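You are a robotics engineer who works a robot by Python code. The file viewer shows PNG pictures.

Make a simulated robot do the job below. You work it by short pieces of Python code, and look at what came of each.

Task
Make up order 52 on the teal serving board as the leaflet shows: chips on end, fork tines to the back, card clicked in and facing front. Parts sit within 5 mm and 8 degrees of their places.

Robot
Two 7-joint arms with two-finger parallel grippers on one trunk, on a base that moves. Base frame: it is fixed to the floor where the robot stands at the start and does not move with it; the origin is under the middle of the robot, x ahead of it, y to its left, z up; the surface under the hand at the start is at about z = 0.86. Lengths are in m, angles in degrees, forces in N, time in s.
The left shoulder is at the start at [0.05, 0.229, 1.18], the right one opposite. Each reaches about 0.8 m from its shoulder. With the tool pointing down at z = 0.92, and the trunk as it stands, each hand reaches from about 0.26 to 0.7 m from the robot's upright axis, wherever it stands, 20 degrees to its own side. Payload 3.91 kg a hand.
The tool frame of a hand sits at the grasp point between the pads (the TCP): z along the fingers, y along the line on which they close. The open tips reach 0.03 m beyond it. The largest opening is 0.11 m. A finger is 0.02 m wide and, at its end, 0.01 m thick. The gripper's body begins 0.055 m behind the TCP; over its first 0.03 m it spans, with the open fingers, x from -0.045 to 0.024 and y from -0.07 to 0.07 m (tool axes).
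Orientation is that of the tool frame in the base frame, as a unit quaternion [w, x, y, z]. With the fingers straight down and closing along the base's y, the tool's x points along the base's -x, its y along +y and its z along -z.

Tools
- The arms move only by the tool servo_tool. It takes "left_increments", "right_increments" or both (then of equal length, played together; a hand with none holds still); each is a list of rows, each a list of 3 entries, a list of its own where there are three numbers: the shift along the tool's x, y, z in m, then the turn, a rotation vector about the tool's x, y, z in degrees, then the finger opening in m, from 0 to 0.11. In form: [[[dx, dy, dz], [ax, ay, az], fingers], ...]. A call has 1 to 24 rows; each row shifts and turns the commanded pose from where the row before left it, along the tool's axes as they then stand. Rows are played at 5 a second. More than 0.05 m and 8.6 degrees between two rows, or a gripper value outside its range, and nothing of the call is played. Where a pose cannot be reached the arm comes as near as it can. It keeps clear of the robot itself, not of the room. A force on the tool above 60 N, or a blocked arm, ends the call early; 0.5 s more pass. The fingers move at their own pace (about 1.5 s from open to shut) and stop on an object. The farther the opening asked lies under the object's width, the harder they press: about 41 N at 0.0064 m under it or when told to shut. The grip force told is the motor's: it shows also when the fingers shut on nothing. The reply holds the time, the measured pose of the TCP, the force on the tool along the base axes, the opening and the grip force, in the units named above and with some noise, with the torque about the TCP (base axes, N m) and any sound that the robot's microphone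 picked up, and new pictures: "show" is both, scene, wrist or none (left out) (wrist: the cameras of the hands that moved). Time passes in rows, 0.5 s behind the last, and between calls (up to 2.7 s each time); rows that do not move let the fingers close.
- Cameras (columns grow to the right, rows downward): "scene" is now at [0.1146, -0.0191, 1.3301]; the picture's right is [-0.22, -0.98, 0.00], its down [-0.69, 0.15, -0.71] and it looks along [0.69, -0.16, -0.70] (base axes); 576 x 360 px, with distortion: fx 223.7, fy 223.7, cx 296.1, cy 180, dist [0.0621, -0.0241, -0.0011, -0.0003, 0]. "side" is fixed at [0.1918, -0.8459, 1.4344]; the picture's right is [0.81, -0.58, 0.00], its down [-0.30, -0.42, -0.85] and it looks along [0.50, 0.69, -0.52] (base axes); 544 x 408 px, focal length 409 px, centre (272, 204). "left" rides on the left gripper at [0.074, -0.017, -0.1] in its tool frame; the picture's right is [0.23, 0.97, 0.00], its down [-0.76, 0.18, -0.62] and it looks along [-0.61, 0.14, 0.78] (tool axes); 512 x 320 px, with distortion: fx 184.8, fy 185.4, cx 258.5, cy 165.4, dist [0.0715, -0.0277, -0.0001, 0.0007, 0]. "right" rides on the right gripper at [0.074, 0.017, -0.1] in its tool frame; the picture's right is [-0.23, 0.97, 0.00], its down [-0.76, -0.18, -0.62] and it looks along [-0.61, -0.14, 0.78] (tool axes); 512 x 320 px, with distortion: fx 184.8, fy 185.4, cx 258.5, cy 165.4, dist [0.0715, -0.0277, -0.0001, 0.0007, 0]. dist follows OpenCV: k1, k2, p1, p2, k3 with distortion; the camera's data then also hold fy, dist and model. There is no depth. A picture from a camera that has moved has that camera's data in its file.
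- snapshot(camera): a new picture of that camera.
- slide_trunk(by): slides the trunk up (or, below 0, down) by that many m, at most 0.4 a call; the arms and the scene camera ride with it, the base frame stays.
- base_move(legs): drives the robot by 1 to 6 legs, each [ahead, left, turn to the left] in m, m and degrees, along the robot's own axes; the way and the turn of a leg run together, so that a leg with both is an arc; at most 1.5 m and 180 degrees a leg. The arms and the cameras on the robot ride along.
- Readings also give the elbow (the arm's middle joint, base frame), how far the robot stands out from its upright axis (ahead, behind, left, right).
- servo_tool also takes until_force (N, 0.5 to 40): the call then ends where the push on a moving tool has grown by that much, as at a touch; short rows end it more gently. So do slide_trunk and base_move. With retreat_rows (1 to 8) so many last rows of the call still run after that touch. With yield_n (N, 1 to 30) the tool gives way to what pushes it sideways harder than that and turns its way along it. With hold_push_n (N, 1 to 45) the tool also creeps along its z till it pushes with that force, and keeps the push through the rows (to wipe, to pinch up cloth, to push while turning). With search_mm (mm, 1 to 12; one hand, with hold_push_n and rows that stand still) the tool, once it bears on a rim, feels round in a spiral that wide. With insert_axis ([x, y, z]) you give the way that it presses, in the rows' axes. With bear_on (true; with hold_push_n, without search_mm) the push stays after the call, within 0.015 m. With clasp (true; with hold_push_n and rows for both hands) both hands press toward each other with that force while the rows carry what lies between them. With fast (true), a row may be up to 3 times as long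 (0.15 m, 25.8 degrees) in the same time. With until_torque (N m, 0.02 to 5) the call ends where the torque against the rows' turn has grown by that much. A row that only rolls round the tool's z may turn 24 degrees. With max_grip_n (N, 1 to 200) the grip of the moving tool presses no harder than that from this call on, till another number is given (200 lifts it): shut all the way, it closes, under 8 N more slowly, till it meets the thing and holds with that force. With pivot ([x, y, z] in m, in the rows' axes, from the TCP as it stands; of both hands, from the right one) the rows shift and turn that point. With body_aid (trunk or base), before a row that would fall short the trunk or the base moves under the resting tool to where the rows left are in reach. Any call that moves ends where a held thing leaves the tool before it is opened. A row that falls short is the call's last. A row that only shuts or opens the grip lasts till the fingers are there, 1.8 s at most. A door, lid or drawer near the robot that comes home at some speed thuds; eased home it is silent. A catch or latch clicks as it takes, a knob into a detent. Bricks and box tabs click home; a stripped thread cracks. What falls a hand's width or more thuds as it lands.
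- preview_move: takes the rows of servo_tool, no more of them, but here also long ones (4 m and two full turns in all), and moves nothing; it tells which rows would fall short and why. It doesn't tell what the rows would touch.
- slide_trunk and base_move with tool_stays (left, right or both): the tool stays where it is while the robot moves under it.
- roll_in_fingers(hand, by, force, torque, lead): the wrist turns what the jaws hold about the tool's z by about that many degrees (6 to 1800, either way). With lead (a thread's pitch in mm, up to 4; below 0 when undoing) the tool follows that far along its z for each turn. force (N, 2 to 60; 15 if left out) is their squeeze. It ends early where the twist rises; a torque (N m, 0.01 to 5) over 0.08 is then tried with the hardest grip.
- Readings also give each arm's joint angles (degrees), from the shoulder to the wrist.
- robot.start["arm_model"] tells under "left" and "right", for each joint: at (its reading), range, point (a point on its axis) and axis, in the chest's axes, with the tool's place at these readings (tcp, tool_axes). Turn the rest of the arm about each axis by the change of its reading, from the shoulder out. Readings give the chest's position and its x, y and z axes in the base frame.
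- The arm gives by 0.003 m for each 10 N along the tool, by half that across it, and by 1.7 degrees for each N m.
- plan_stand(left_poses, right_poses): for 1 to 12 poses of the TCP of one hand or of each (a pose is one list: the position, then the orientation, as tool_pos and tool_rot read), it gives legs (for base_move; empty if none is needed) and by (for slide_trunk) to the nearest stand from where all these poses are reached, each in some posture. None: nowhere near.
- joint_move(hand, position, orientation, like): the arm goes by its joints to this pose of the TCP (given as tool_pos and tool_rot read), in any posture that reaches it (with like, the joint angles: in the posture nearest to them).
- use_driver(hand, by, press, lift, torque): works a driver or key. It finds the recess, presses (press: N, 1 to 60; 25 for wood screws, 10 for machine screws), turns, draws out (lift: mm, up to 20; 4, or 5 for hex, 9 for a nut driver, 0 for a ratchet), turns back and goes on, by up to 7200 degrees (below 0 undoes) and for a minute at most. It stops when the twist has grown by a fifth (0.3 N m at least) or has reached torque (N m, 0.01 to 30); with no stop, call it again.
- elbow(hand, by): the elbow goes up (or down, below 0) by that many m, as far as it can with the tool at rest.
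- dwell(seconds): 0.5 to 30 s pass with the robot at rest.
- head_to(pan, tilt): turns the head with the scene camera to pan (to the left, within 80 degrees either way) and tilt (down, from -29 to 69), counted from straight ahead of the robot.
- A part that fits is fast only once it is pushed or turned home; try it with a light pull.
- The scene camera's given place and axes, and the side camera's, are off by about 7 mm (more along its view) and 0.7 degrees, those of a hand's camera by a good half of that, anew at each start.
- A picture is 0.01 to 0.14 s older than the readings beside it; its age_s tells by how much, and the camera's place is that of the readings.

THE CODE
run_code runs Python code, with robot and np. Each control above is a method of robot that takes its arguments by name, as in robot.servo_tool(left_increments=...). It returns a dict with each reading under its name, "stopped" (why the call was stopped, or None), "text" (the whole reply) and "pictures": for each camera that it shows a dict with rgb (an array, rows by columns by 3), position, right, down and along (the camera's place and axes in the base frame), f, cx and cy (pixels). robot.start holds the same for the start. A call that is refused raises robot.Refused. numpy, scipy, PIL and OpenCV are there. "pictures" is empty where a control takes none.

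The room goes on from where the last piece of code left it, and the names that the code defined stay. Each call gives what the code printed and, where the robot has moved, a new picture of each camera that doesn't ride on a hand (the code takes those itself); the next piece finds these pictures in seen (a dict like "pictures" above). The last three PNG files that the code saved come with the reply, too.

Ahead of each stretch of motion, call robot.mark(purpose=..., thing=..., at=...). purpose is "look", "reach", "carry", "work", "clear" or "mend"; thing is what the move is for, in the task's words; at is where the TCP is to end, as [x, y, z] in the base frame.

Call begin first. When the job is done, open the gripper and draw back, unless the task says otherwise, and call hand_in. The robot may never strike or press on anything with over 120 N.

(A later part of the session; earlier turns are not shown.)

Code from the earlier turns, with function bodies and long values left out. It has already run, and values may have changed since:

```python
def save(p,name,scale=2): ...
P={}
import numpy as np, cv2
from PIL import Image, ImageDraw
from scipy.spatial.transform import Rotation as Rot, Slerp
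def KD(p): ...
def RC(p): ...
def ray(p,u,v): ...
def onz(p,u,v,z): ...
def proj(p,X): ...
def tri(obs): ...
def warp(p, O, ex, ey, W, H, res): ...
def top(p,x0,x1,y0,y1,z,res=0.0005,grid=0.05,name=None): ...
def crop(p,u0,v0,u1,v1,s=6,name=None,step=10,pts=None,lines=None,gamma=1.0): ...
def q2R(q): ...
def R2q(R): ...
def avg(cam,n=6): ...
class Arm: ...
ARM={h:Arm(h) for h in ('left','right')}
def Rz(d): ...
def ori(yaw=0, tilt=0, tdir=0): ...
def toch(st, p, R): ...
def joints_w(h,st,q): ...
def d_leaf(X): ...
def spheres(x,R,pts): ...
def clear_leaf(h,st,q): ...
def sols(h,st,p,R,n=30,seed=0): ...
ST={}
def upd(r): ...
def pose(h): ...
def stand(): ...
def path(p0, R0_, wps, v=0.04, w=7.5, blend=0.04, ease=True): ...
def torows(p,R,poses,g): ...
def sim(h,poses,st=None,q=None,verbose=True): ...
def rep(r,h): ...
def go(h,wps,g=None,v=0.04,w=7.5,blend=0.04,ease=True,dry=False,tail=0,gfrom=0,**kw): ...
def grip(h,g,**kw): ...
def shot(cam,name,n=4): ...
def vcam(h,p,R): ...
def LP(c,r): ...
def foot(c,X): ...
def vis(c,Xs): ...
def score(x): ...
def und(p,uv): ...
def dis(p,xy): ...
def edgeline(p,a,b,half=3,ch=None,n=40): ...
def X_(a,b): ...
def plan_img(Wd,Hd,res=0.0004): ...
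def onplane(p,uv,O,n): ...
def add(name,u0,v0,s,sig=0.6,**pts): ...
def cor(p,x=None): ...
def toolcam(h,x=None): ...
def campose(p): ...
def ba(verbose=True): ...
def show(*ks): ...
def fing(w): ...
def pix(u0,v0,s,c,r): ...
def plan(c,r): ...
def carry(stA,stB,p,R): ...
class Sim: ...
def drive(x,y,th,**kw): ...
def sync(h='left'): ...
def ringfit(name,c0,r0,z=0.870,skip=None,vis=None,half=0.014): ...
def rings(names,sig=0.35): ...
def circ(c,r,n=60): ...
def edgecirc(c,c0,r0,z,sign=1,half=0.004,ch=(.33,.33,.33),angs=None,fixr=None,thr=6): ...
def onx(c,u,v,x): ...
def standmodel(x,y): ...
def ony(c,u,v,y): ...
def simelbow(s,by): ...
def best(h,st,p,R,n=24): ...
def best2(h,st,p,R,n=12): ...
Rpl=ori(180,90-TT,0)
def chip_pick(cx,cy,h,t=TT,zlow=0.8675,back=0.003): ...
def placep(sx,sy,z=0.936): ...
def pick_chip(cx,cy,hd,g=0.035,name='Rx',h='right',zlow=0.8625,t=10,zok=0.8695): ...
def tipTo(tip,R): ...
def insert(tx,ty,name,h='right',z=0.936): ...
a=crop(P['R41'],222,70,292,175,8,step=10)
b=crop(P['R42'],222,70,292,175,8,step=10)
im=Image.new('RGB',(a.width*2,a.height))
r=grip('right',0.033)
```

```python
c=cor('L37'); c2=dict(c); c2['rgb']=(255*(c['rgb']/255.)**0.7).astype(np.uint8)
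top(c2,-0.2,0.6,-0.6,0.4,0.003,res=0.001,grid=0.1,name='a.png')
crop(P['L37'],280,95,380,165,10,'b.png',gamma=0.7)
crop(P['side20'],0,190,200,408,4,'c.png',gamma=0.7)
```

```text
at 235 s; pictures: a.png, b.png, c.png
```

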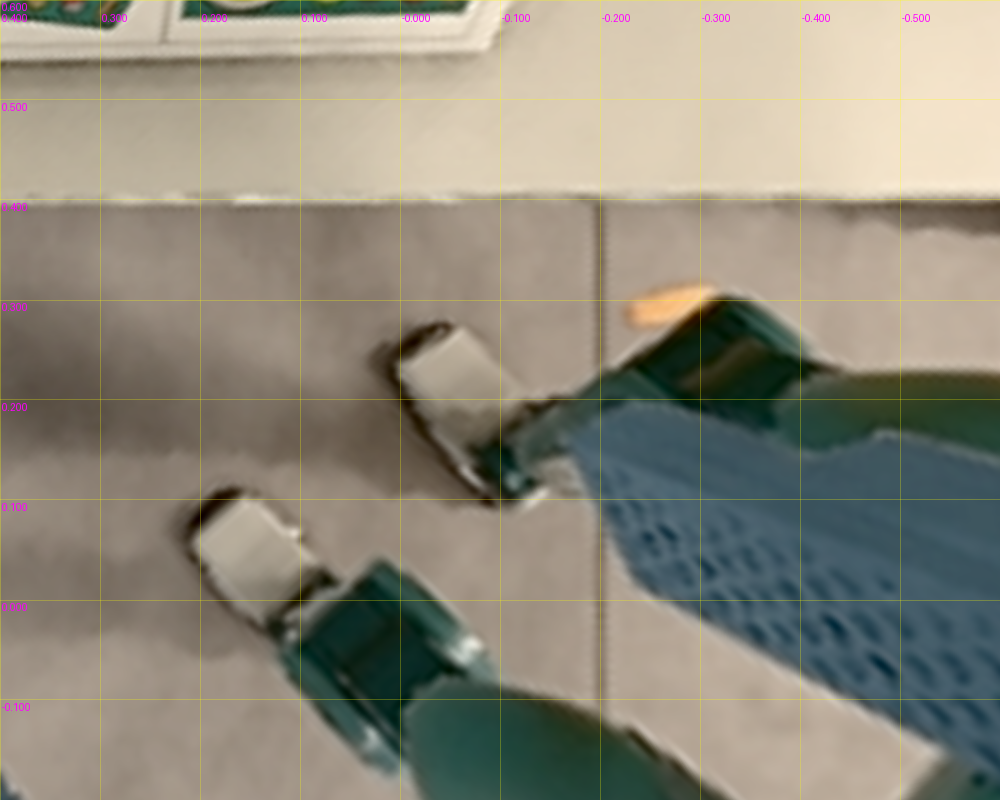

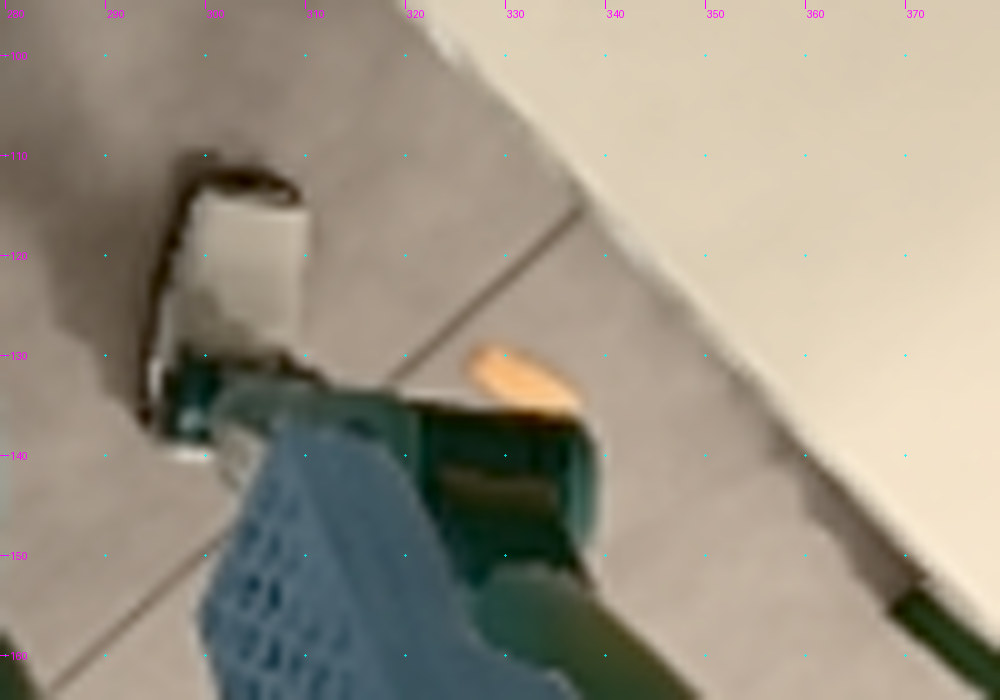

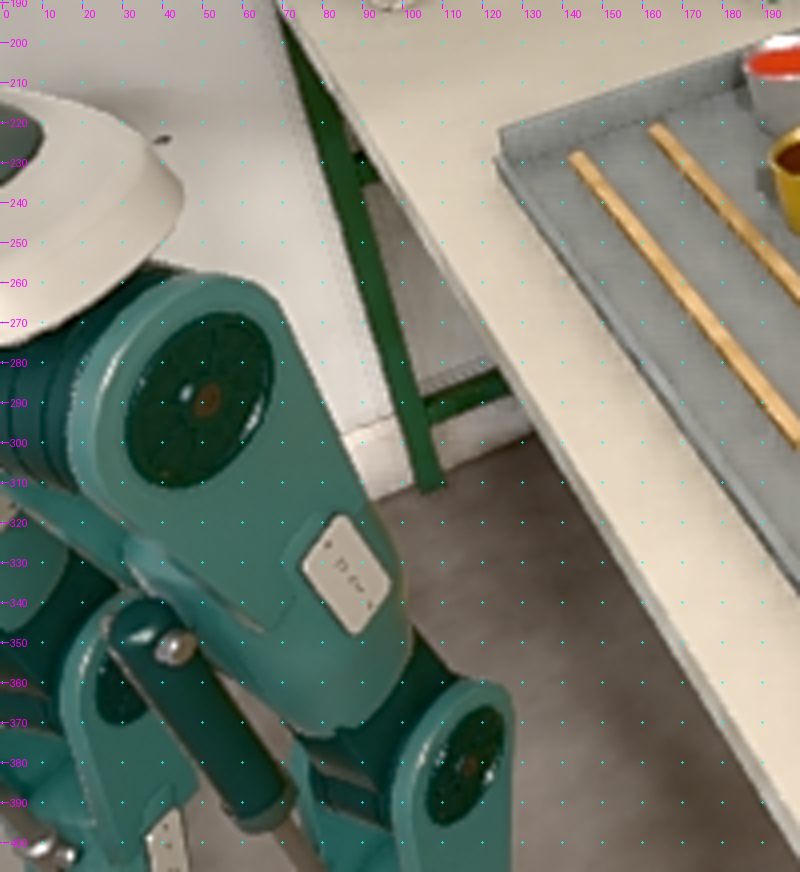

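```python
def d_box(X,lo,hi): return np.linalg.norm(X-np.clip(X,lo,hi),axis=1)
def clear_tab(h,st,q):
    S=spheres(*joints_w(h,st,q)); S[0,3]=0.09; S[1,3]=0.075; S[2,3]=0.065
    d=d_box(S[:,:3],[0.317,-0.7,0.76],[1.05,0.72,0.86])-S[:,3]; return d.min(),int(d.argmin())
def trace(h,st,q,p,R,wps,name='',v=0.04,w=7.5,blend=0.04):
    A=ARM[h]; poses=path(p,R,wps,v,w,blend,True); E=[];M=[];T=[];L=[]
    for pp,RR in poses:
        q,e=A.ik(*toch(st,pp,RR),q); E.append(e); M.append(np.degrees(np.minimum(q-A.rng[:,0],A.rng[:,1]-q)).min()); T.append(clear_tab(h,st,q)[0]); L.append(clear_leaf(h,st,q))
    x,Rr,pts=joints_w(h,st,q)
    print('%-8s n %d err %.4f marg %.0f table %.3f leaf %.3f'%(name,len(poses),max(E),min(M),min(T),min(L)),'q',np.degrees(q).round(0),'elb',pts[3].round(3),'rob',toch(st,pts[3],Rr)[0].round(2))
    return q,x,Rr
def redrive(h,st0,st1,q,name='drive'):
    T=[clear_tab(h,np.array(st0)*(1-t)+np.array(st1)*t,q)[0] for t in np.linspace(0,1,21)]
    x,Rr,pts=joints_w(h,st1,q); print('%-8s %s table %.3f'%(name,h,min(T)),'tcp',x.round(3)); return x,Rr
def rob(st,a,l,z): return np.array([st[0],st[1],0])+Rz(st[2])@[a,l,z]
st0=np.array(stand()); q=np.radians(ST['right_joint angles']); x,Rr=sync('right')
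q,x,Rr=trace('right',st0,q,x,Rr,[(x+[-0.025,0,0.018],Rpl),(np.array([0.70,0.13,1.0]),ori(180,55,0)),(np.array([0.55,-0.12,1.0]),ori(150,0,0))],'in')
q1=q.copy()
for B in [(-0.045,-0.07,45),(-0.06,-0.09,45),(-0.08,-0.17,60)]:
  for yaw in (104,):
    print(B,yaw)
    st1=np.array([*B,st0[3]]); q=q1.copy()
    x,Rr=redrive('right',st0,st1,q); redrive('left',st0,st1,np.radians(ST['left_joint angles']))
    Rf=ori(yaw,10,yaw)
    q,x,Rr=trace('right',st1,q,x,Rr,[(np.array([0.19,-0.33,0.97]),ori(yaw,0,0)),(np.array([0.17,-0.33,0.66]),ori(yaw,5,yaw))],'hang')
    st2=st1.copy(); st2[3]=0.785
    x,Rr=redrive('right',st1,st2,q,'squat'); redrive('left',st1,st2,np.radians(ST['left_joint angles']),'squat')
    pf,Rf=chip_pick(0.295,-0.272,yaw,zlow=0.0)
    q,x,Rr=trace('right',st2,q,x,Rr,[(pf+[0,0,0.06],Rf),(pf,Rf)],'pick')
```

```text
in       n 14 err 0.0001 marg 11 table 0.055 leaf 0.040 q [ 48. 102. -74. 133.  79. -66. -77.] elb [ 0.452 -0.375  1.316] rob [ 0.02 -0.54  0.04]
(-0.045, -0.07, 45) 104
drive    right table 0.100 tcp [ 0.419 -0.172  1.   ]
drive    left table 0.290 tcp [0.055 0.288 1.186]
hang     n 17 err 0.0512 marg 1 table 0.050 leaf 0.347 q [  20.   52. -137.   91.  -35.  -41.   86.] elb [ 0.359 -0.324  1.086] rob [ 0.11 -0.46 -0.19]
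squat    right table -0.070 tcp [ 0.17  -0.33   0.165]
squat    left table 0.174 tcp [0.055 0.288 0.691]
pick     n 7 err 0.0002 marg 1 table 0.039 leaf 0.441 q [  13.   31. -128.   32. -108.  -18.  171.] elb [ 0.29  -0.266  0.515] rob [ 0.1  -0.38 -0.27]
(-0.06, -0.09, 45) 104
drive    right table 0.100 tcp [ 0.404 -0.192  1.   ]
drive    left table 0.290 tcp [0.04  0.268 1.186]
hang     n 17 err 0.0552 marg 1 table 0.049 leaf 0.367 q [  23.   53. -136.   92.  -31.  -39.   82.] elb [ 0.352 -0.338  1.091] rob [ 0.12 -0.47 -0.19]
squat    right table -0.070 tcp [ 0.17  -0.33   0.165]
squat    left table 0.189 tcp [0.04  0.268 0.691]
pick     n 7 err 0.0001 marg 11 table 0.045 leaf 0.466 q [ -5.  30. -49.  31. -68.  17.  66.] elb [ 0.229 -0.326  0.509] rob [ 0.04 -0.37 -0.28]
(-0.08, -0.17, 60) 104
drive    right table 0.100 tcp [ 0.394 -0.148  1.   ]
drive    left table 0.290 tcp [-0.076  0.202  1.186]
hang     n 19 err 0.0728 marg 1 table 0.032 leaf 0.327 q [  22.   48. -135.   94.  -26.  -46.   94.] elb [ 0.368 -0.294  1.073] rob [ 0.12 -0.45 -0.21]
squat    right table -0.070 tcp [ 0.17  -0.33   0.165]
squat    left table 0.314 tcp [-0.076  0.202  0.691]
pick     n 7 err 0.0001 marg 5 table 0.042 leaf 0.483 q [  10.   33. -118.   35.  -99.  -15.  167.] elb [ 0.296 -0.284  0.518] rob [ 0.09 -0.38 -0.27]
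at 235 s; pictures: none, as the robot has not moved
```

```python
res=[]
A=ARM['right']
for B in [(-0.045,-0.07,45),(-0.06,-0.09,45),(-0.03,-0.05,39),(-0.06,-0.12,50),(-0.06,-0.05,45)]:
    st2=np.array([*B,0.785])
    for yaw in (104,-76):
        pf,Rf=chip_pick(0.295,-0.272,yaw,zlow=0.0)
        out=sols('right',st2,pf,Rf,n=40)
        best=[]
        for m,q in out:
            x,Rr,pts=joints_w('right',st2,q); e=toch(st2,pts[3],Rr)[0]
            if e[1]>-0.29: continue
            best.append((min(m,abs(np.degrees(q[5]))),m,q,e,pts[3]))
        best.sort(key=lambda t:-t[0])
        print(B,yaw,'chip rob',toch(st2,pf,Rf)[0].round(2))
        for b in best[:3]: print('   %.0f %.0f'%b[:2],np.degrees(b[2]).round(0),b[3].round(2),b[4].round(2),'tab %.3f'%clear_tab('right',st2,b[2])[0])
```

```text
(-0.045, -0.07, 45) 104 chip rob [ 0.09 -0.39 -0.75]
   30 30 [ -13.   15.   15.   32.   58.  -32. -123.] [ 0.   -0.31 -0.29] [ 0.18 -0.29  0.49] tab 0.075
   29 29 [ -14.   18.    6.   31.   65.  -30. -121.] [-0.   -0.32 -0.29] [ 0.18 -0.3   0.49] tab 0.075
   29 29 [ -12.   12.   27.   31.   49.  -35. -127.] [ 0.01 -0.3  -0.3 ] [ 0.17 -0.28  0.49] tab 0.075
(-0.045, -0.07, 45) -76 chip rob [ 0.1  -0.38 -0.75]
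   33 40 [-14.  17. -13.  43.  12. -33. 127.] [-0.   -0.32 -0.29] [ 0.18 -0.3   0.49] tab 0.075
   15 18 [  20.   29. -128.   43. -146.   15.   30.] [ 0.13 -0.37 -0.27] [ 0.31 -0.23  0.52] tab 0.066
   6 6 [  14.   32. -111.   43.   35.  -18. -166.] [ 0.11 -0.38 -0.27] [ 0.3  -0.26  0.52] tab 0.068
(-0.06, -0.09, 45) 104 chip rob [ 0.12 -0.39 -0.75]
   29 29 [ -10.   14.   17.   31.   53.  -34. -120.] [ 0.02 -0.31 -0.3 ] [ 0.17 -0.3   0.49] tab 0.090
   29 29 [ -10.   13.   23.   31.   48.  -35. -122.] [ 0.02 -0.3  -0.3 ] [ 0.17 -0.29  0.49] tab 0.090
   29 29 [ -11.   18.    2.   31.   64.  -30. -116.] [ 0.01 -0.33 -0.29] [ 0.18 -0.31  0.49] tab 0.090
(-0.06, -0.09, 45) -76 chip rob [ 0.13 -0.37 -0.75]
   34 39 [-10.  18. -15.  41.  13. -34. 128.] [ 0.02 -0.32 -0.3 ] [ 0.18 -0.3   0.49] tab 0.090
   12 12 [  24.   26. -135.   41. -135.   13.   26.] [ 0.15 -0.35 -0.27] [ 0.3  -0.23  0.52] tab 0.079
   8 8 [  5.  31. -76.  41.  36. -26. 164.] [ 0.08 -0.37 -0.27] [ 0.26 -0.3   0.51] tab 0.088
(-0.03, -0.05, 39) 104 chip rob [ 0.11 -0.38 -0.75]
   30 30 [ -11.   15.   12.   32.   56.  -33. -124.] [ 0.01 -0.32 -0.3 ] [ 0.18 -0.29  0.49] tab 0.074
   30 30 [ -12.   18.    1.   32.   64.  -30. -121.] [ 0.01 -0.33 -0.29] [ 0.18 -0.3   0.49] tab 0.074
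   26 30 [ -11.   23.  -17.   32. -101.   26.   63.] [ 0.01 -0.35 -0.29] [ 0.2  -0.31  0.5 ] tab 0.074
(-0.03, -0.05, 39) -76 chip rob [ 0.12 -0.37 -0.75]
   33 41 [-12.  18. -18.  43.  12. -33. 126.] [ 0.01 -0.32 -0.29] [ 0.18 -0.3   0.49] tab 0.074
   32 40 [-11.  21. -27.  43.  15. -32. 132.] [ 0.01 -0.33 -0.29] [ 0.19 -0.3   0.49] tab 0.074
   16 16 [  22.   27. -131.   43. -146.   16.   27.] [ 0.14 -0.36 -0.27] [ 0.31 -0.24  0.52] tab 0.066
(-0.06, -0.12, 50) 104 chip rob [ 0.11 -0.38 -0.75]
   33 33 [ -13.   12.   20.   35.   50.  -33. -115.] [-0.  -0.3 -0.3] [ 0.17 -0.31  0.49] tab 0.079
   33 33 [ -13.   12.   20.   35.   50.  -33. -115.] [-0.  -0.3 -0.3] [ 0.17 -0.31  0.49] tab 0.079
   33 33 [ -13.   11.   23.   35.   48.  -34. -116.] [ 0.   -0.29 -0.3 ] [ 0.17 -0.31  0.49] tab 0.079
(-0.06, -0.12, 50) -76 chip rob [ 0.12 -0.36 -0.75]
   35 38 [-12.  15.  -9.  43.  10. -35. 129.] [ 0.   -0.31 -0.3 ] [ 0.18 -0.31  0.49] tab 0.079
   14 14 [  23.   27. -133.   43. -137.   15.   32.] [ 0.15 -0.35 -0.27] [ 0.31 -0.23  0.52] tab 0.069
   9 9 [  18.   30. -117.   43.   42.  -18. -163.] [ 0.13 -0.37 -0.27] [ 0.3  -0.26  0.52] tab 0.070
(-0.06, -0.05, 45) 104 chip rob [ 0.09 -0.42 -0.75]
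   21 21 [ -10.   20.    6.   23.   74.  -31. -131.] [ 0.02 -0.34 -0.29] [ 0.19 -0.27  0.49] tab 0.090
   21 21 [ -9.  23. -11.  23. -90.  27.  50.] [ 0.02 -0.35 -0.29] [ 0.2  -0.28  0.5 ] tab 0.090
   20 20 [  -8.   16.   29.   22.   54.  -35. -135.] [ 0.03 -0.32 -0.3 ] [ 0.19 -0.26  0.49] tab 0.090
(-0.06, -0.05, 45) -76 chip rob [ 0.1  -0.4  -0.75]
   30 37 [-12.  21. -16.  39.  19. -30. 124.] [ 0.01 -0.33 -0.29] [ 0.18 -0.28  0.5 ] tab 0.090
   12 21 [  18.   30. -126.   39. -142.   12.   24.] [ 0.12 -0.37 -0.27] [ 0.29 -0.22  0.52] tab 0.080
   8 8 [  3.  33. -79.  39.  37. -21. 164.] [ 0.07 -0.38 -0.27] [ 0.26 -0.27  0.52] tab 0.088
at 235 s; pictures: none, as the robot has not moved
```

```python
def jtrace(h,st,qa,qb,name='joint'):
    T=[];Bd=[];Z=[];X=[]
    for t in np.linspace(0,1,41):
        q=qa*(1-t)+qb*t; T.append(clear_tab(h,st,q)[0]); x,Rr,pts=joints_w(h,st,q); S=spheres(x,Rr,pts)[12:]
        Bd.append((np.linalg.norm(S[:,:2]-st[:2],axis=1)-S[:,3]).min()); X.append(x)
    X=np.array(X); d=X[-1]-X[0]; dev=np.linalg.norm(np.cross(X-X[0],d/np.linalg.norm(d)),axis=1).max()
    print(name,'table %.3f body radius %.3f dev %.2f'%(min(T),min(Bd),dev),X[::8].round(2).tolist())
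B=(-0.06,-0.12,50)
st0=np.array(stand()); q=np.radians(ST['right_joint angles']); x,Rr=sync('right')
W_in=[(x+[-0.025,0,0.018],Rpl),(np.array([0.70,0.13,1.0]),ori(180,55,0)),(np.array([0.55,-0.10,1.0]),ori(150,0,0)),(np.array([0.44,-0.30,1.0]),ori(110,0,0))]
q,x,Rr=trace('right',st0,q,x,Rr,W_in,'in')
st1=np.array([*B,st0[3]]); st2=np.array([*B,0.785])
x,Rr=redrive('right',st0,st1,q); redrive('left',st0,st1,np.radians(ST['left_joint angles']))
pf,Rf=chip_pick(0.295,-0.272,104,zlow=0.0)
qf,e=A.ik(*toch(st2,pf,Rf),np.radians([-13,18,0,35,64,-30,-112])); print(np.degrees(qf).round(0),e)
qh,xh,Rh=trace('right',st2,qf,pf,Rf,[(pf+[0,0,0.06],Rf),(np.array([0.20,-0.335,0.13]),Rf)],'back')
xh1,Rh1=redrive('right',st2,st1,qh,'rise')
jtrace('right',st1,q,qh)
```

```text
in       n 20 err 0.0001 marg 3 table 0.055 leaf 0.040 q [  43.  140. -104.  138.   82.  -34.  -73.] elb [ 0.297 -0.382  1.441] rob [-0.11 -0.44  0.16]
drive    right table 0.100 tcp [ 0.337 -0.379  1.   ]
drive    left table 0.290 tcp [0.009 0.246 1.186]
[ -14.   18.    1.   35.   63.  -28. -109.] 2.87731012039441e-06
back     n 6 err 0.0000 marg 16 table 0.079 leaf 0.472 q [-50.  19.   2.  80.  45. -29. -79.] elb [ 0.091 -0.455  0.58 ] rob [-0.16 -0.33 -0.21]
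rise     right table 0.035 tcp [ 0.2   -0.335  0.625]
joint table -0.052 body radius 0.276 dev 0.24 [[0.34, -0.38, 1.0], [0.41, -0.31, 0.94], [0.41, -0.2, 0.85], [0.36, -0.13, 0.77], [0.31, -0.17, 0.69], [0.2, -0.33, 0.63]]
at 235 s; pictures: none, as the robot has not moved
```

```python
def jclear(h,st,qa,qb,n=21):
    T=[];Bd=[];X=[]
    for t in np.linspace(0,1,n):
        q=qa*(1-t)+qb*t; x,Rr,pts=joints_w(h,st,q); S=spheres(x,Rr,pts); S[0,3]=0.09
        T.append((d_box(S[:,:3],[0.317,-0.7,0.76],[1.05,0.72,0.89])-S[:,3]).min())
        Bd.append((np.linalg.norm(S[14:,:2]-st[:2],axis=1)-S[14:,3]).min()); X.append(x)
    X=np.array(X); d=X[-1]-X[0]; dev=np.linalg.norm(np.cross(X-X[0],d/np.linalg.norm(d)),axis=1).max()
    return min(T),min(Bd),dev
def ikpath(h,st,q,p,R,wps):
    A=ARM[h]; E=0;M=999
    for pp,RR in path(p,R,wps,0.04,7.5,0.04,True):
        q,e=A.ik(*toch(st,pp,RR),q,it=20); E=max(E,e); M=min(M,np.degrees(np.minimum(q-A.rng[:,0],A.rng[:,1]-q)).min())
    return q,E,M
rs=np.random.RandomState(1); q0=np.radians(ST['right_joint angles']); x0,R00=sync('right')
qa,_,_=ikpath('right',st0,q0,x0,R00,W_in[:2]); xa,Ra_=W_in[1]
cands=[]
for i in range(120):
    pe=np.array([rs.uniform(0.35,0.62),rs.uniform(-0.5,0.1),rs.uniform(0.99,1.08)]); Re=ori(rs.uniform(90,190),rs.uniform(0,60),rs.uniform(-60,40))
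    q,E,M=ikpath('right',st0,qa,xa,Ra_,[(pe,Re)])
    if E>1e-3 or M<6: continue
    cands.append((pe,Re,q))
print(len(cands))
hangs=[]
for pp in [(0.19,-0.335,0.13),(0.17,-0.38,0.13),(0.19,-0.36,0.11),(0.15,-0.38,0.11)]:
    qh,E,M=ikpath('right',st2,qf,pf,Rf,[(pf+[0,0,0.06],Rf),(np.array(pp),Rf)]); hangs.append((pp,qh)); print(pp,np.degrees(qh).round(0),M)
out=[]
for pe,Re,q in cands:
    for pp,qh in hangs:
        out.append((*jclear('right',st1,q,qh),pe,Re,q,pp,qh))
out.sort(key=lambda t:-min(t[0],t[1]-0.2,0.22-t[2]))
for o in out[:8]: print(np.round(o[:3],3),o[3].round(2),o[4][:,2].round(2),np.degrees(o[5]).round(0),o[6])
```

```text
14
(0.19, -0.335, 0.13) [-50.  18.   2.  81.  44. -29. -79.] 15.731237219031112
(0.17, -0.38, 0.13) [-54.  21.   0.  77.  56. -22. -89.] 12.027724160332872
(0.19, -0.36, 0.11) [-48.  20.   0.  72.  55. -24. -89.] 18.187330638183816
(0.15, -0.38, 0.11) [-51.  19.  -3.  71.  60. -18. -94.] 14.891435506627046
[-0.055  0.259  0.135] [0.59 0.04 1.  ] [ 0.16  0.08 -0.98] [ 33.  66. -45. 124.  60. -88.  -6.] (0.19, -0.335, 0.13)
[-0.055  0.263  0.146] [0.59 0.04 1.  ] [ 0.16  0.08 -0.98] [ 33.  66. -45. 124.  60. -88.  -6.] (0.17, -0.38, 0.13)
[-0.055  0.274  0.143] [0.59 0.04 1.  ] [ 0.16  0.08 -0.98] [ 33.  66. -45. 124.  60. -88.  -6.] (0.19, -0.36, 0.11)
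[-0.055  0.253  0.153] [0.59 0.04 1.  ] [ 0.16  0.08 -0.98] [ 33.  66. -45. 124.  60. -88.  -6.] (0.15, -0.38, 0.11)
[-0.055  0.267  0.207] [ 0.59 -0.16  0.99] [ 0.33 -0.04 -0.94] [ 46. 107. -81. 134.  51. -57. -67.] (0.19, -0.335, 0.13)
[-0.055  0.279  0.209] [ 0.59 -0.16  0.99] [ 0.33 -0.04 -0.94] [ 46. 107. -81. 134.  51. -57. -67.] (0.17, -0.38, 0.13)
[-0.055  0.285  0.208] [ 0.59 -0.16  0.99] [ 0.33 -0.04 -0.94] [ 46. 107. -81. 134.  51. -57. -67.] (0.19, -0.36, 0.11)
[-0.055  0.271  0.212] [ 0.59 -0.16  0.99] [ 0.33 -0.04 -0.94] [ 46. 107. -81. 134.  51. -57. -67.] (0.15, -0.38, 0.11)
at 235 s; pictures: none, as the robot has not moved
```

```python
def elbow_sim(h,st,q,by):
    A=ARM[h]; x,Rr,pts=joints_w(h,st,q); z0=pts[3][2]; pc,Rc=toch(st,x,Rr)
    for i in range(400):
        xx,RR,pp,ax=A.fk(q,True); J=np.r_[np.cross(ax,xx-pp).T,ax.T]; n=np.linalg.svd(J)[2][-1]
        dz=(A.fk(q+0.01*n,True)[2][3][2]-pp[3][2])
        if abs(dz)<5e-5: break
        qn,e=A.ik(pc,Rc,q+0.02*n*np.sign(dz*by))
        if np.degrees(np.minimum(qn-A.rng[:,0],A.rng[:,1]-qn)).min()<4: break
        q=qn
        if abs(joints_w(h,st,q)[2][3][2]-z0)>=abs(by): break
    x,Rr,pts=joints_w(h,st,q); print('elbow    q',np.degrees(q).round(0),'elb',pts[3].round(3),'table %.3f'%clear_tab(h,st,q)[0]); return q
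for pe,Re,by in [((0.60,-0.08,1.0),ori(130,15,0),-0.2),((0.60,-0.08,1.0),ori(130,15,0),-0.25),((0.62,-0.15,1.0),ori(130,35,-10),-0.25),((0.62,-0.05,1.0),ori(180,45,0),-0.2)]:
    print('--',pe,by)
    q,x,Rr=trace('right',st0,qa,xa,Ra_,[(np.array(pe),Re)],'in')
    x,Rr=redrive('right',st0,st1,q)
    q=elbow_sim('right',st1,q,by)
    q,x,Rr=trace('right',st1,q,x,Rr,[(np.array([0.36,-0.42,0.97]),ori(110,20,-30)),(np.array([0.19,-0.50,0.92]),ori(104,15,-40)),(np.array([0.17,-0.42,0.70]),ori(104,0,0)),(np.array([0.19,-0.36,0.61]),Rf)],'hang')
    x,Rr=redrive('right',st1,st2,q,'squat')
    q,x,Rr=trace('right',st2,q,x,Rr,[(pf+[0,0,0.06],Rf),(pf,Rf)],'pick')
```

```text
-- (0.6, -0.08, 1.0) -0.2
in       n 10 err 0.0000 marg 13 table 0.093 leaf 0.073 q [ 45.  93. -68. 131.  60. -69. -45.] elb [ 0.482 -0.355  1.285] rob [ 0.06 -0.54  0.  ]
drive    right table 0.093 tcp [ 0.452 -0.132  1.   ]
elbow    q [ 122.   95. -143.  131.   59.  -74.  -48.] elb [ 0.382 -0.432  1.258] table 0.093
hang     n 23 err 0.2505 marg 1 table -0.020 leaf 0.319 q [ 102.  146. -146.   97.   88.  -50. -100.] elb [ 0.133 -0.531  1.21 ] rob [-0.19 -0.41 -0.07]
squat    right table -0.055 tcp [ 0.31  -0.449  0.313]
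pick     n 10 err 0.2613 marg 1 table 0.078 leaf 0.472 q [ 169.  146. -146.   21.   74.  -35. -137.] elb [ 0.267 -0.371  0.536] rob [ 0.02 -0.41 -0.25]
-- (0.6, -0.08, 1.0) -0.25
in       n 10 err 0.0000 marg 13 table 0.093 leaf 0.073 q [ 45.  93. -68. 131.  60. -69. -45.] elb [ 0.482 -0.355  1.285] rob [ 0.06 -0.54  0.  ]
drive    right table 0.093 tcp [ 0.452 -0.132  1.   ]
elbow    q [ 122.   95. -143.  131.   59.  -74.  -48.] elb [ 0.382 -0.432  1.258] table 0.093
hang     n 23 err 0.2505 marg 1 table -0.020 leaf 0.319 q [ 102.  146. -146.   97.   88.  -50. -100.] elb [ 0.133 -0.531  1.21 ] rob [-0.19 -0.41 -0.07]
squat    right table -0.055 tcp [ 0.31  -0.449  0.313]
pick     n 10 err 0.2613 marg 1 table 0.078 leaf 0.472 q [ 169.  146. -146.   21.   74.  -35. -137.] elb [ 0.267 -0.371  0.536] rob [ 0.02 -0.41 -0.25]
-- (0.62, -0.15, 1.0) -0.25
in       n 9 err 0.0000 marg 7 table 0.089 leaf 0.080 q [ 42. 103. -80. 137.  29. -64. -30.] elb [ 0.451 -0.375  1.32 ] rob [ 0.02 -0.54  0.04]
drive    right table 0.089 tcp [ 0.485 -0.197  1.   ]
elbow    q [ 119.  114. -143.  137.   28.  -77.  -54.] elb [ 0.306 -0.486  1.21 ] table 0.089
hang     n 22 err 0.2505 marg 1 table -0.020 leaf 0.378 q [ 102.  146. -146.   97.   88.  -50. -100.] elb [ 0.133 -0.531  1.21 ] rob [-0.19 -0.41 -0.07]
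squat    right table -0.055 tcp [ 0.31  -0.449  0.313]
pick     n 10 err 0.2613 marg 1 table 0.078 leaf 0.472 q [ 169.  146. -146.   21.   74.  -35. -137.] elb [ 0.267 -0.371  0.536] rob [ 0.02 -0.41 -0.25]
-- (0.62, -0.05, 1.0) -0.2
in       n 7 err 0.0000 marg 7 table 0.106 leaf 0.080 q [ 50.  84. -86. 137.  14. -81. -70.] elb [ 0.508 -0.328  1.247] rob [ 0.09 -0.53 -0.03]
drive    right table 0.106 tcp [ 0.466 -0.099  1.   ]
elbow    q [ -20.   39.    4.  137.    0.  -88. -121.] elb [ 0.257 -0.401  1.046] table 0.106
hang     n 26 err 0.0206 marg 1 table 0.049 leaf 0.289 q [ -37.   -9.   43.   74.   41.  -49. -124.] elb [ 0.01  -0.343  1.026] rob [-0.13 -0.2  -0.25]
squat    right table 0.050 tcp [ 0.19  -0.36   0.115]
pick     n 7 err 0.0001 marg 15 table 0.079 leaf 0.472 q [ -10.    6.   41.   35.   36.  -38. -124.] elb [ 0.159 -0.287  0.48 ] rob [ 0.01 -0.27 -0.31]
at 235 s; pictures: none, as the robot has not moved
```

```python
crop(P['R38'],0,0,512,320,2,'a.png',step=0,gamma=0.7)
crop(P['R39'],0,0,512,320,2,'b.png',step=0,gamma=0.7)
for n in P:
    c=P[n]
    if 'position' not in c: continue
    uv=proj(c,[[-0.5,0.0,0.0],[-0.6,0.2,0.0],[-0.5,-0.3,0]]); H,Wd=c['rgb'].shape[:2]
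    ok=(uv[:,0]>0)&(uv[:,0]<Wd)&(uv[:,1]>0)&(uv[:,1]<(H if n[0] in 'Ss' else 185))
    if ok.any(): print(n,uv.round(0).tolist())
```

```text
L3 [[456.0, 5.0], [450.0, 53.0], [494.0, -78.0]]
L5 [[371.0, 170.0], [361.0, 189.0], [405.0, 141.0]]
L6 [[387.0, 171.0], [377.0, 191.0], [425.0, 139.0]]
L7 [[471.0, 58.0], [452.0, 98.0], [516.0, -0.0]]
L13 [[460.0, 77.0], [446.0, 113.0], [506.0, 16.0]]
L14 [[398.0, 151.0], [393.0, 173.0], [430.0, 113.0]]
L15 [[409.0, 161.0], [402.0, 184.0], [446.0, 122.0]]
L16 [[412.0, 131.0], [404.0, 157.0], [450.0, 87.0]]
L24 [[460.0, 102.0], [446.0, 134.0], [507.0, 46.0]]
L25 [[468.0, 105.0], [452.0, 138.0], [517.0, 48.0]]
L26 [[506.0, 23.0], [490.0, 66.0], [564.0, -52.0]]
L31 [[363.0, 179.0], [350.0, 198.0], [401.0, 154.0]]
L32 [[369.0, 188.0], [355.0, 207.0], [410.0, 162.0]]
L33 [[-23.0, 33.0], [-89.0, -34.0], [0.0, 92.0]]
L35 [[-20.0, 31.0], [-85.0, -36.0], [2.0, 89.0]]
R5 [[228.0, 82.0], [209.0, 97.0], [269.0, 72.0]]
R6 [[229.0, 88.0], [209.0, 102.0], [270.0, 78.0]]
R7 [[229.0, 91.0], [209.0, 105.0], [270.0, 81.0]]
L36 [[233.0, 181.0], [206.0, 175.0], [259.0, 200.0]]
R8 [[257.0, 170.0], [238.0, 181.0], [293.0, 165.0]]
R9 [[257.0, 170.0], [238.0, 181.0], [293.0, 165.0]]
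R10 [[258.0, 173.0], [238.0, 183.0], [294.0, 167.0]]
R11 [[258.0, 173.0], [238.0, 183.0], [294.0, 167.0]]
R12 [[257.0, 168.0], [238.0, 179.0], [293.0, 163.0]]
R18 [[279.0, 173.0], [259.0, 184.0], [315.0, 168.0]]
R19 [[276.0, 174.0], [256.0, 185.0], [312.0, 169.0]]
R23 [[274.0, 157.0], [253.0, 169.0], [312.0, 150.0]]
R24 [[275.0, 172.0], [254.0, 184.0], [314.0, 166.0]]
R25 [[276.0, 173.0], [254.0, 185.0], [315.0, 167.0]]
R26 [[275.0, 168.0], [254.0, 180.0], [313.0, 161.0]]
R28 [[280.0, 173.0], [259.0, 183.0], [316.0, 167.0]]
R29 [[281.0, 174.0], [260.0, 185.0], [317.0, 168.0]]
R33 [[268.0, 156.0], [246.0, 168.0], [307.0, 149.0]]
R34 [[271.0, 169.0], [249.0, 181.0], [311.0, 163.0]]
R35 [[270.0, 170.0], [248.0, 182.0], [310.0, 164.0]]
R36 [[264.0, 170.0], [242.0, 182.0], [303.0, 165.0]]
R37 [[267.0, 171.0], [244.0, 182.0], [306.0, 165.0]]
R38 [[267.0, 167.0], [246.0, 179.0], [305.0, 162.0]]
R40 [[280.0, 172.0], [260.0, 182.0], [316.0, 166.0]]
R41 [[280.0, 175.0], [259.0, 185.0], [316.0, 169.0]]
L37 [[233.0, 181.0], [206.0, 175.0], [259.0, 200.0]]
at 235 s; pictures: a.png, b.png
```

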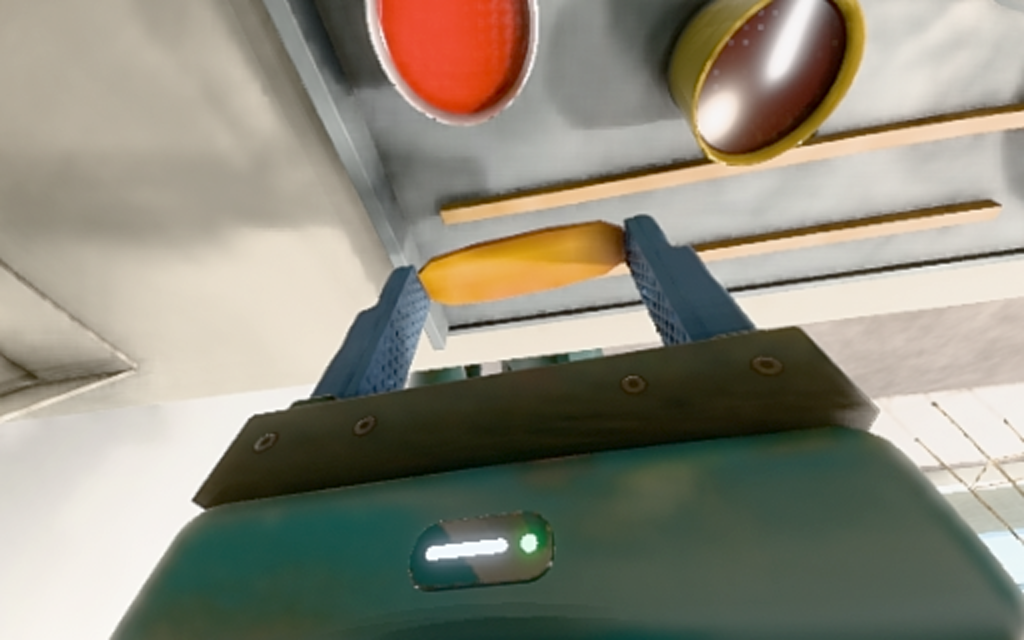

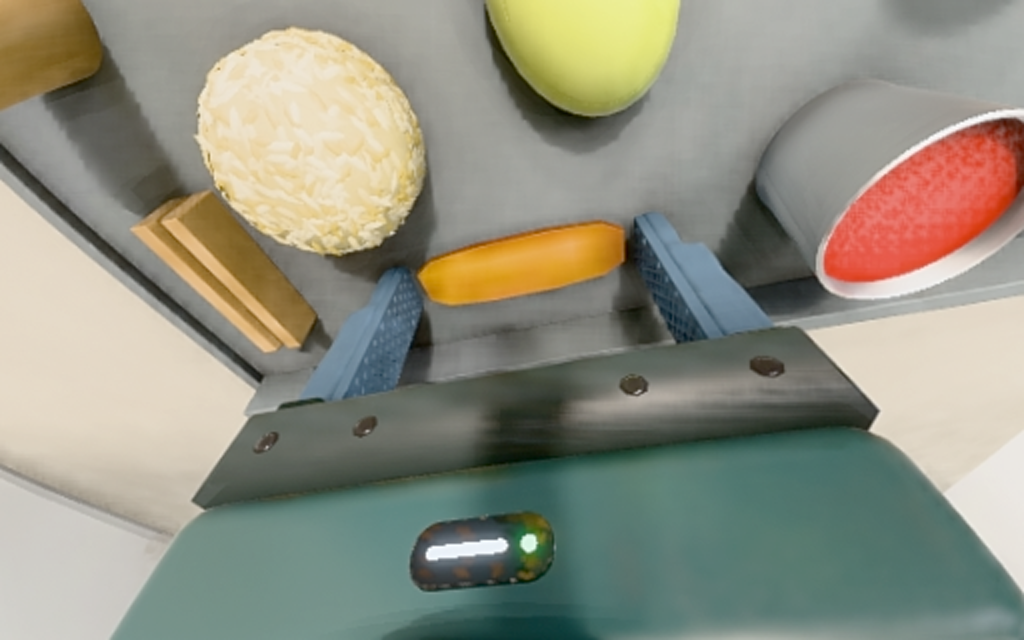

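```python
crop(P['R5'],0,0,512,320,2,'a.png',step=0,gamma=0.7,pts=proj(P['R5'],[[x_,y_,0] for x_ in (-0.3,-0.5,-0.7,-0.9) for y_ in (-0.5,-0.25,0,0.25,0.5)]))
crop(P['L7'],0,0,512,320,2,'b.png',step=0,gamma=0.7,pts=proj(P['L7'],[[x_,y_,0] for x_ in (-0.3,-0.5,-0.7,-0.9) for y_ in (-0.5,-0.25,0,0.25,0.5)]))
qh,E,M=ikpath('right',st2,qf,pf,Rf,[(pf+[0,0,0.06],Rf),(np.array([0.19,-0.36,0.11]),Rf)])
for pe,Re in [((0.62,-0.05,1.0),ori(180,45,0)),((0.60,0.0,1.0),ori(160,20,0)),((0.66,0.04,1.0),ori(180,50,0))]:
    q,x,Rr=trace('right',st0,qa,xa,Ra_,[(np.array(pe),Re)],'in')
    for bx in (-0.2,-0.25,-0.3):
        sb=np.array([bx,-0.12,50,st0[3]]); print(bx,np.round(jclear('right',sb,q,qh),3))
```

```text
in       n 7 err 0.0000 marg 7 table 0.106 leaf 0.080 q [ 50.  84. -86. 137.  14. -81. -70.] elb [ 0.508 -0.328  1.247] rob [ 0.09 -0.53 -0.03]
-0.2 [-0.015  0.271  0.184]
-0.25 [0.028 0.271 0.184]
-0.3 [0.075 0.271 0.184]
in       n 7 err 0.0000 marg 14 table 0.097 leaf 0.073 q [ 52.  76. -70. 130.  51. -84. -65.] elb [ 0.53  -0.297  1.226] rob [ 0.13 -0.52 -0.05]
-0.2 [-0.022  0.271  0.174]
-0.25 [0.024 0.271 0.174]
-0.3 [0.073 0.271 0.174]
in       n 4 err 0.0000 marg 20 table 0.107 leaf 0.080 q [ 55.  65. -84. 124.  14. -90. -74.] elb [ 0.551 -0.249  1.196] rob [ 0.18 -0.5  -0.08]
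-0.2 [-0.015  0.259  0.174]
-0.25 [0.02  0.259 0.174]
-0.3 [0.063 0.259 0.174]
at 235 s; pictures: a.png, b.png
```

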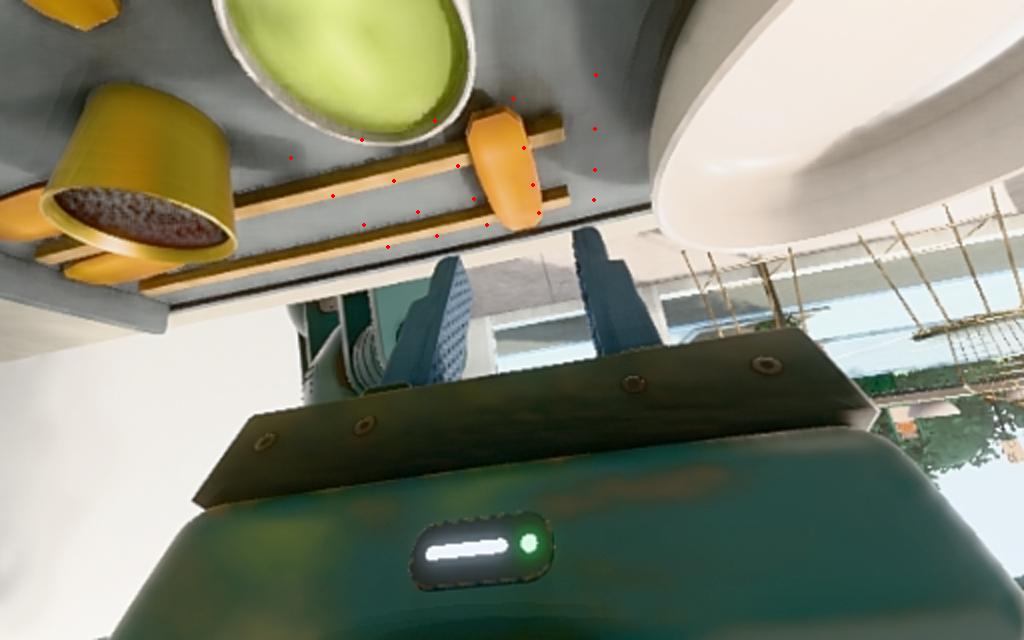

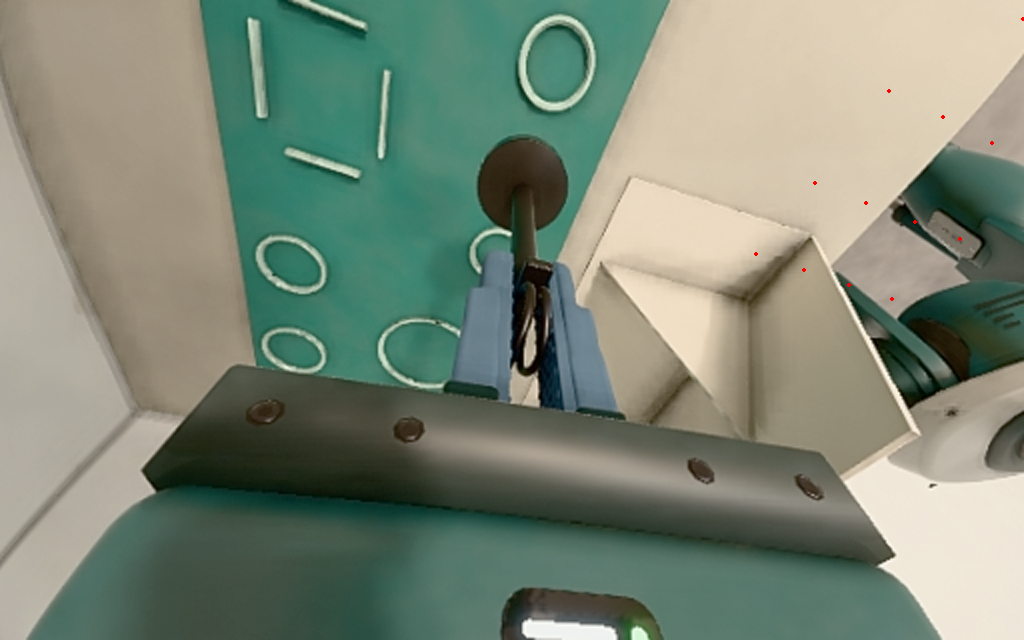

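```python
x,Rr=sync('right')
r=go('right',[(x+[-0.025,0,0.018],Rpl)],v=0.012)
robot.mark(purpose='mend',thing='fallen chip',at=[0.297,-0.278,0.031])
sync('right')
r=go('right',[(np.array([0.72,0.16,0.995]),ori(180,62,0)),(np.array([0.65,0.03,1.01]),ori(180,45,0))],g=0.045,gfrom=2)
r=drive(-0.35,-0.12,50)
rep(r,'right')
st1=np.array([*B,stand()[3]]); 
xh,Rh,_=joints_w('right',stand(),qh); print(xh, np.round(jclear('right',np.array(stand()),np.radians(ST['right_joint angles']),qh),3))
shot('scene','S20',2); crop(P['S20'],0,0,576,360,2,'a.png',step=0)
```

```text
t 236.7 right pos [0.7622 0.2437 0.9566] z [ 0.986 -0.004 -0.168] y [-0.004 -1.     0.002] F [-0.7, 0.1, -0.2] T [-0.01, 0.01, -0.01] w 0.0327 gf 0.0
   q [59.8, 18.8, -95.4, 59.3, -12.0, -81.8, -64.1] elb [0.5339, -0.0161, 1.1302] leaf 0.069 stand [1.0000e-01 3.0000e-02 3.8985e+01 1.2820e+00] stop None ["right joints allow a turn about the tool's z of: [260.0, -130.0]"]
   miss mm [ 1.4 -0.2  0.1] deg 0.43
t 238.7 right pos [0.6532 0.0307 1.0121] z [ 0.706  0.003 -0.708] y [-0.    -1.    -0.004] F [0.1, -0.3, -0.9] T [0.0, 0.01, 0.01] w 0.0444 gf 0.1
   q [59.2, 68.0, -84.0, 126.8, 22.8, -88.5, -75.3] elb [0.5487, -0.2593, 1.2149] leaf 0.141 stand [1.0000e-01 3.0000e-02 3.8985e+01 1.2810e+00] stop None ["right joints allow a turn about the tool's z of: [330.0, -120.0]"]
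   miss mm [3.2 0.7 2.1] deg 0.27
t 241.6 left pos [-0.2832  0.2431  1.1855] z [ 0.101  0.141 -0.985] y [ 0.652 -0.757 -0.042] F [0.6, 0.0, 0.0] T [-0.04, -0.01, 0.0] w 0.0698 gf 0.1
   q [85.0, 51.5, -61.7, 136.5, -84.6, 108.7, 73.5] elb [-0.5434, 0.3659, 1.2708] leaf 0.673 stand [-0.349 -0.123 50.478  1.279] stop None []
   xyh [-0.3501, -0.1258, 50.4] out [0.475, 0.295, 0.528, 0.571]
t 241.6 right pos [ 0.1947 -0.0109  1.0112] z [ 0.691  0.143 -0.708] y [ 0.198 -0.98  -0.004] F [0.7, -0.1, 0.0] T [0.02, 0.01, -0.01] w 0.0444 gf 0.0
   q [59.2, 67.9, -84.0, 126.7, 22.8, -88.6, -75.3] elb [0.1493, -0.3186, 1.2139] leaf 0.280 stand [-0.349 -0.123 50.478  1.279] stop None []
[-0.09680831 -0.36110548  0.60400324] [0.117 0.262 0.182]
at 242 s; pictures: scene, side, a.png
```

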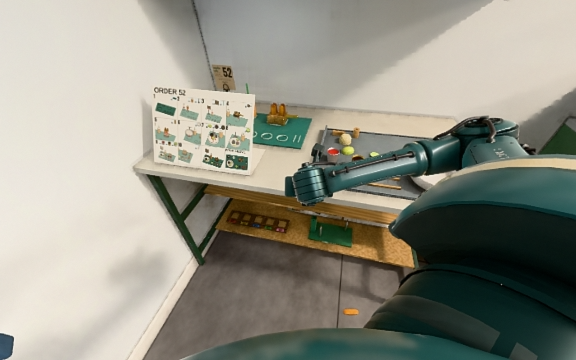

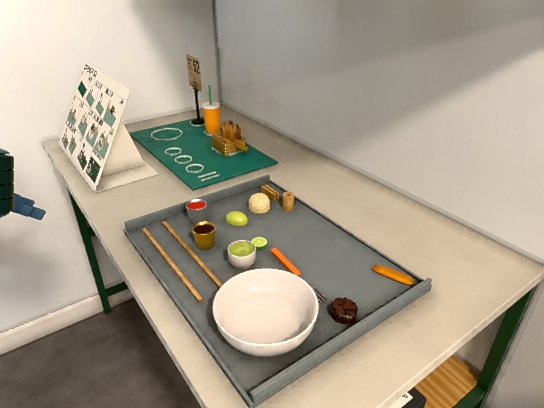

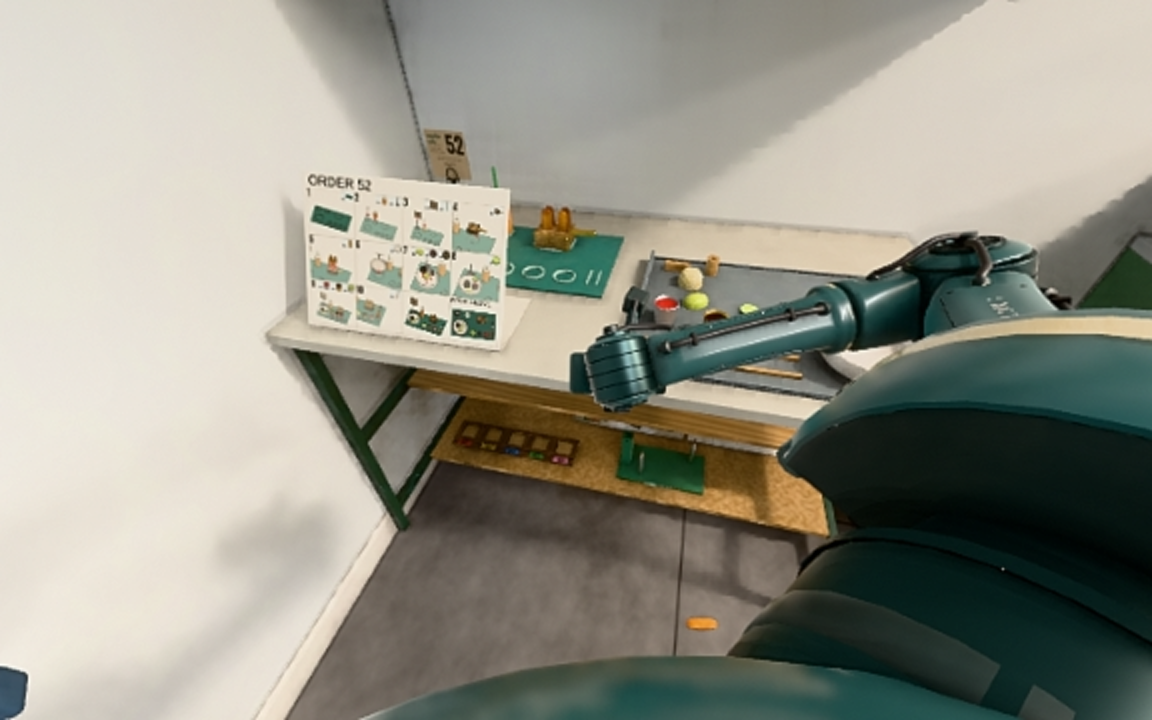

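```python
c=cor('S20'); print(onz(c,343.5,311.5,0.003),onz(c,358.5,311.8,0.003))
top(c,0.2,0.4,-0.4,-0.15,0.003,res=0.0004,grid=0.02,name='a.png')
xh,Rh,_=joints_w('right',stand(),qh)
r=upd(robot.joint_move(hand='right',position=xh.tolist(),orientation=[float(a) for a in R2q(Rot.from_matrix(Rh))],like=np.degrees(qh).tolist())); rep(r,'right'); print(r['stands out'])
```

```text
[ 0.27795551 -0.23252119  0.003     ] [ 0.29615849 -0.31560427  0.003     ]
t 246.3 right pos [-0.0963 -0.3605  0.6041] z [-0.041  0.168 -0.985] y [-0.968 -0.25  -0.002] F [-1.0, 0.2, -0.2] T [-0.01, -0.02, -0.03] w 0.0444 gf 0.1
   q [-47.5, 18.8, 1.4, 71.8, 54.9, -24.6, -90.7] elb [-0.1919, -0.4518, 1.067] leaf 0.708 stand [-0.35  -0.123 50.486  1.28 ] stop None []
[0.405, 0.295, 0.529, 0.433]
at 246 s; pictures: scene, side, a.png
```

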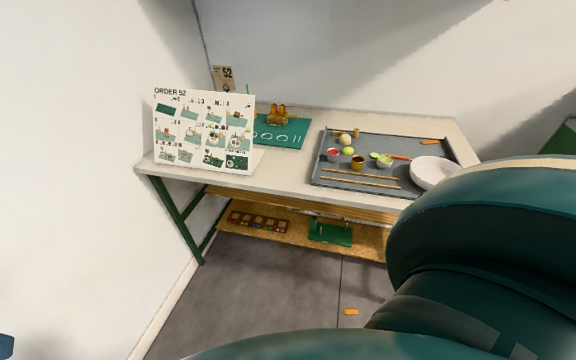

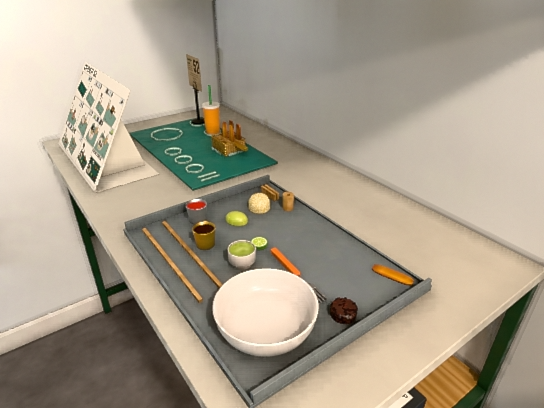

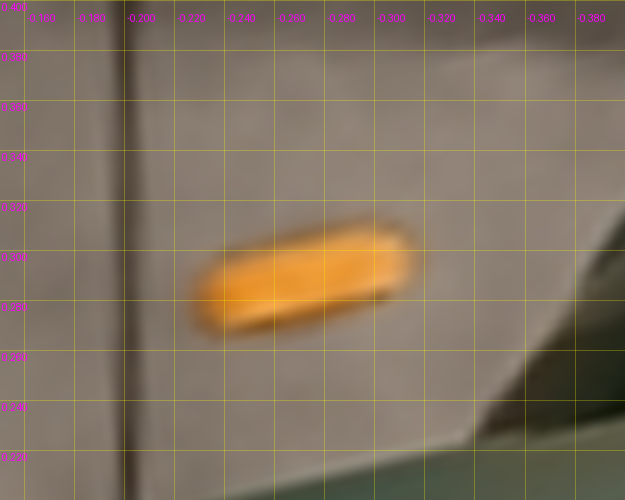

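```python
shot('scene','S21',8); shot('side','side21',10)
r=upd(robot.slide_trunk(by=-0.38)); rep(r,'right'); print(r['stands out'],r['trunk travel left (down, up)'])
if not r['stopped']:
    dz=max(r['trunk travel left (down, up)'][0]+0.008,-0.115)
    r=upd(robot.slide_trunk(by=float(dz))); rep(r,'right'); print(r['stands out'],r['trunk travel left (down, up)'],r['chest axes'])
shot('right','R45',3); crop(P['R45'],0,0,512,320,2,'a.png',step=0,gamma=0.7)
shot('left','L38',3); crop(P['L38'],0,0,512,320,2,'b.png',step=0,gamma=0.7)
```

```text
t 251.7 right pos [-0.0966 -0.3608  0.2241] z [-0.042  0.171 -0.984] y [-0.968 -0.249 -0.002] F [0.1, -0.2, -0.2] T [-0.01, -0.01, -0.02] w 0.0444 gf 0.0
   q [-47.7, 18.7, 1.7, 72.1, 54.7, -24.9, -90.7] elb [-0.1955, -0.4519, 0.6883] leaf 0.641 stand [-0.349 -0.123 50.482  0.9  ] stop None []
[0.405, 0.295, 0.529, 0.433] [-0.12, 0.383]
t 253.6 right pos [-0.0975 -0.3614  0.112 ] z [-0.041  0.168 -0.985] y [-0.968 -0.25  -0.002] F [-1.0, 0.8, 0.6] T [0.02, 0.0, 0.02] w 0.0444 gf 0.1
   q [-47.8, 18.7, 1.7, 72.3, 54.6, -24.9, -90.6] elb [-0.1932, -0.4527, 0.5786] leaf 0.646 stand [-0.35  -0.124 50.486  0.786] stop None []
[0.404, 0.295, 0.528, 0.433] [-0.008, 0.495] [[0.6363, 0.7715, 0.0], [-0.7715, 0.6363, 0.0], [0.0, 0.0, 1.0]]
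at 254 s; pictures: scene, side, a.png, b.png
```

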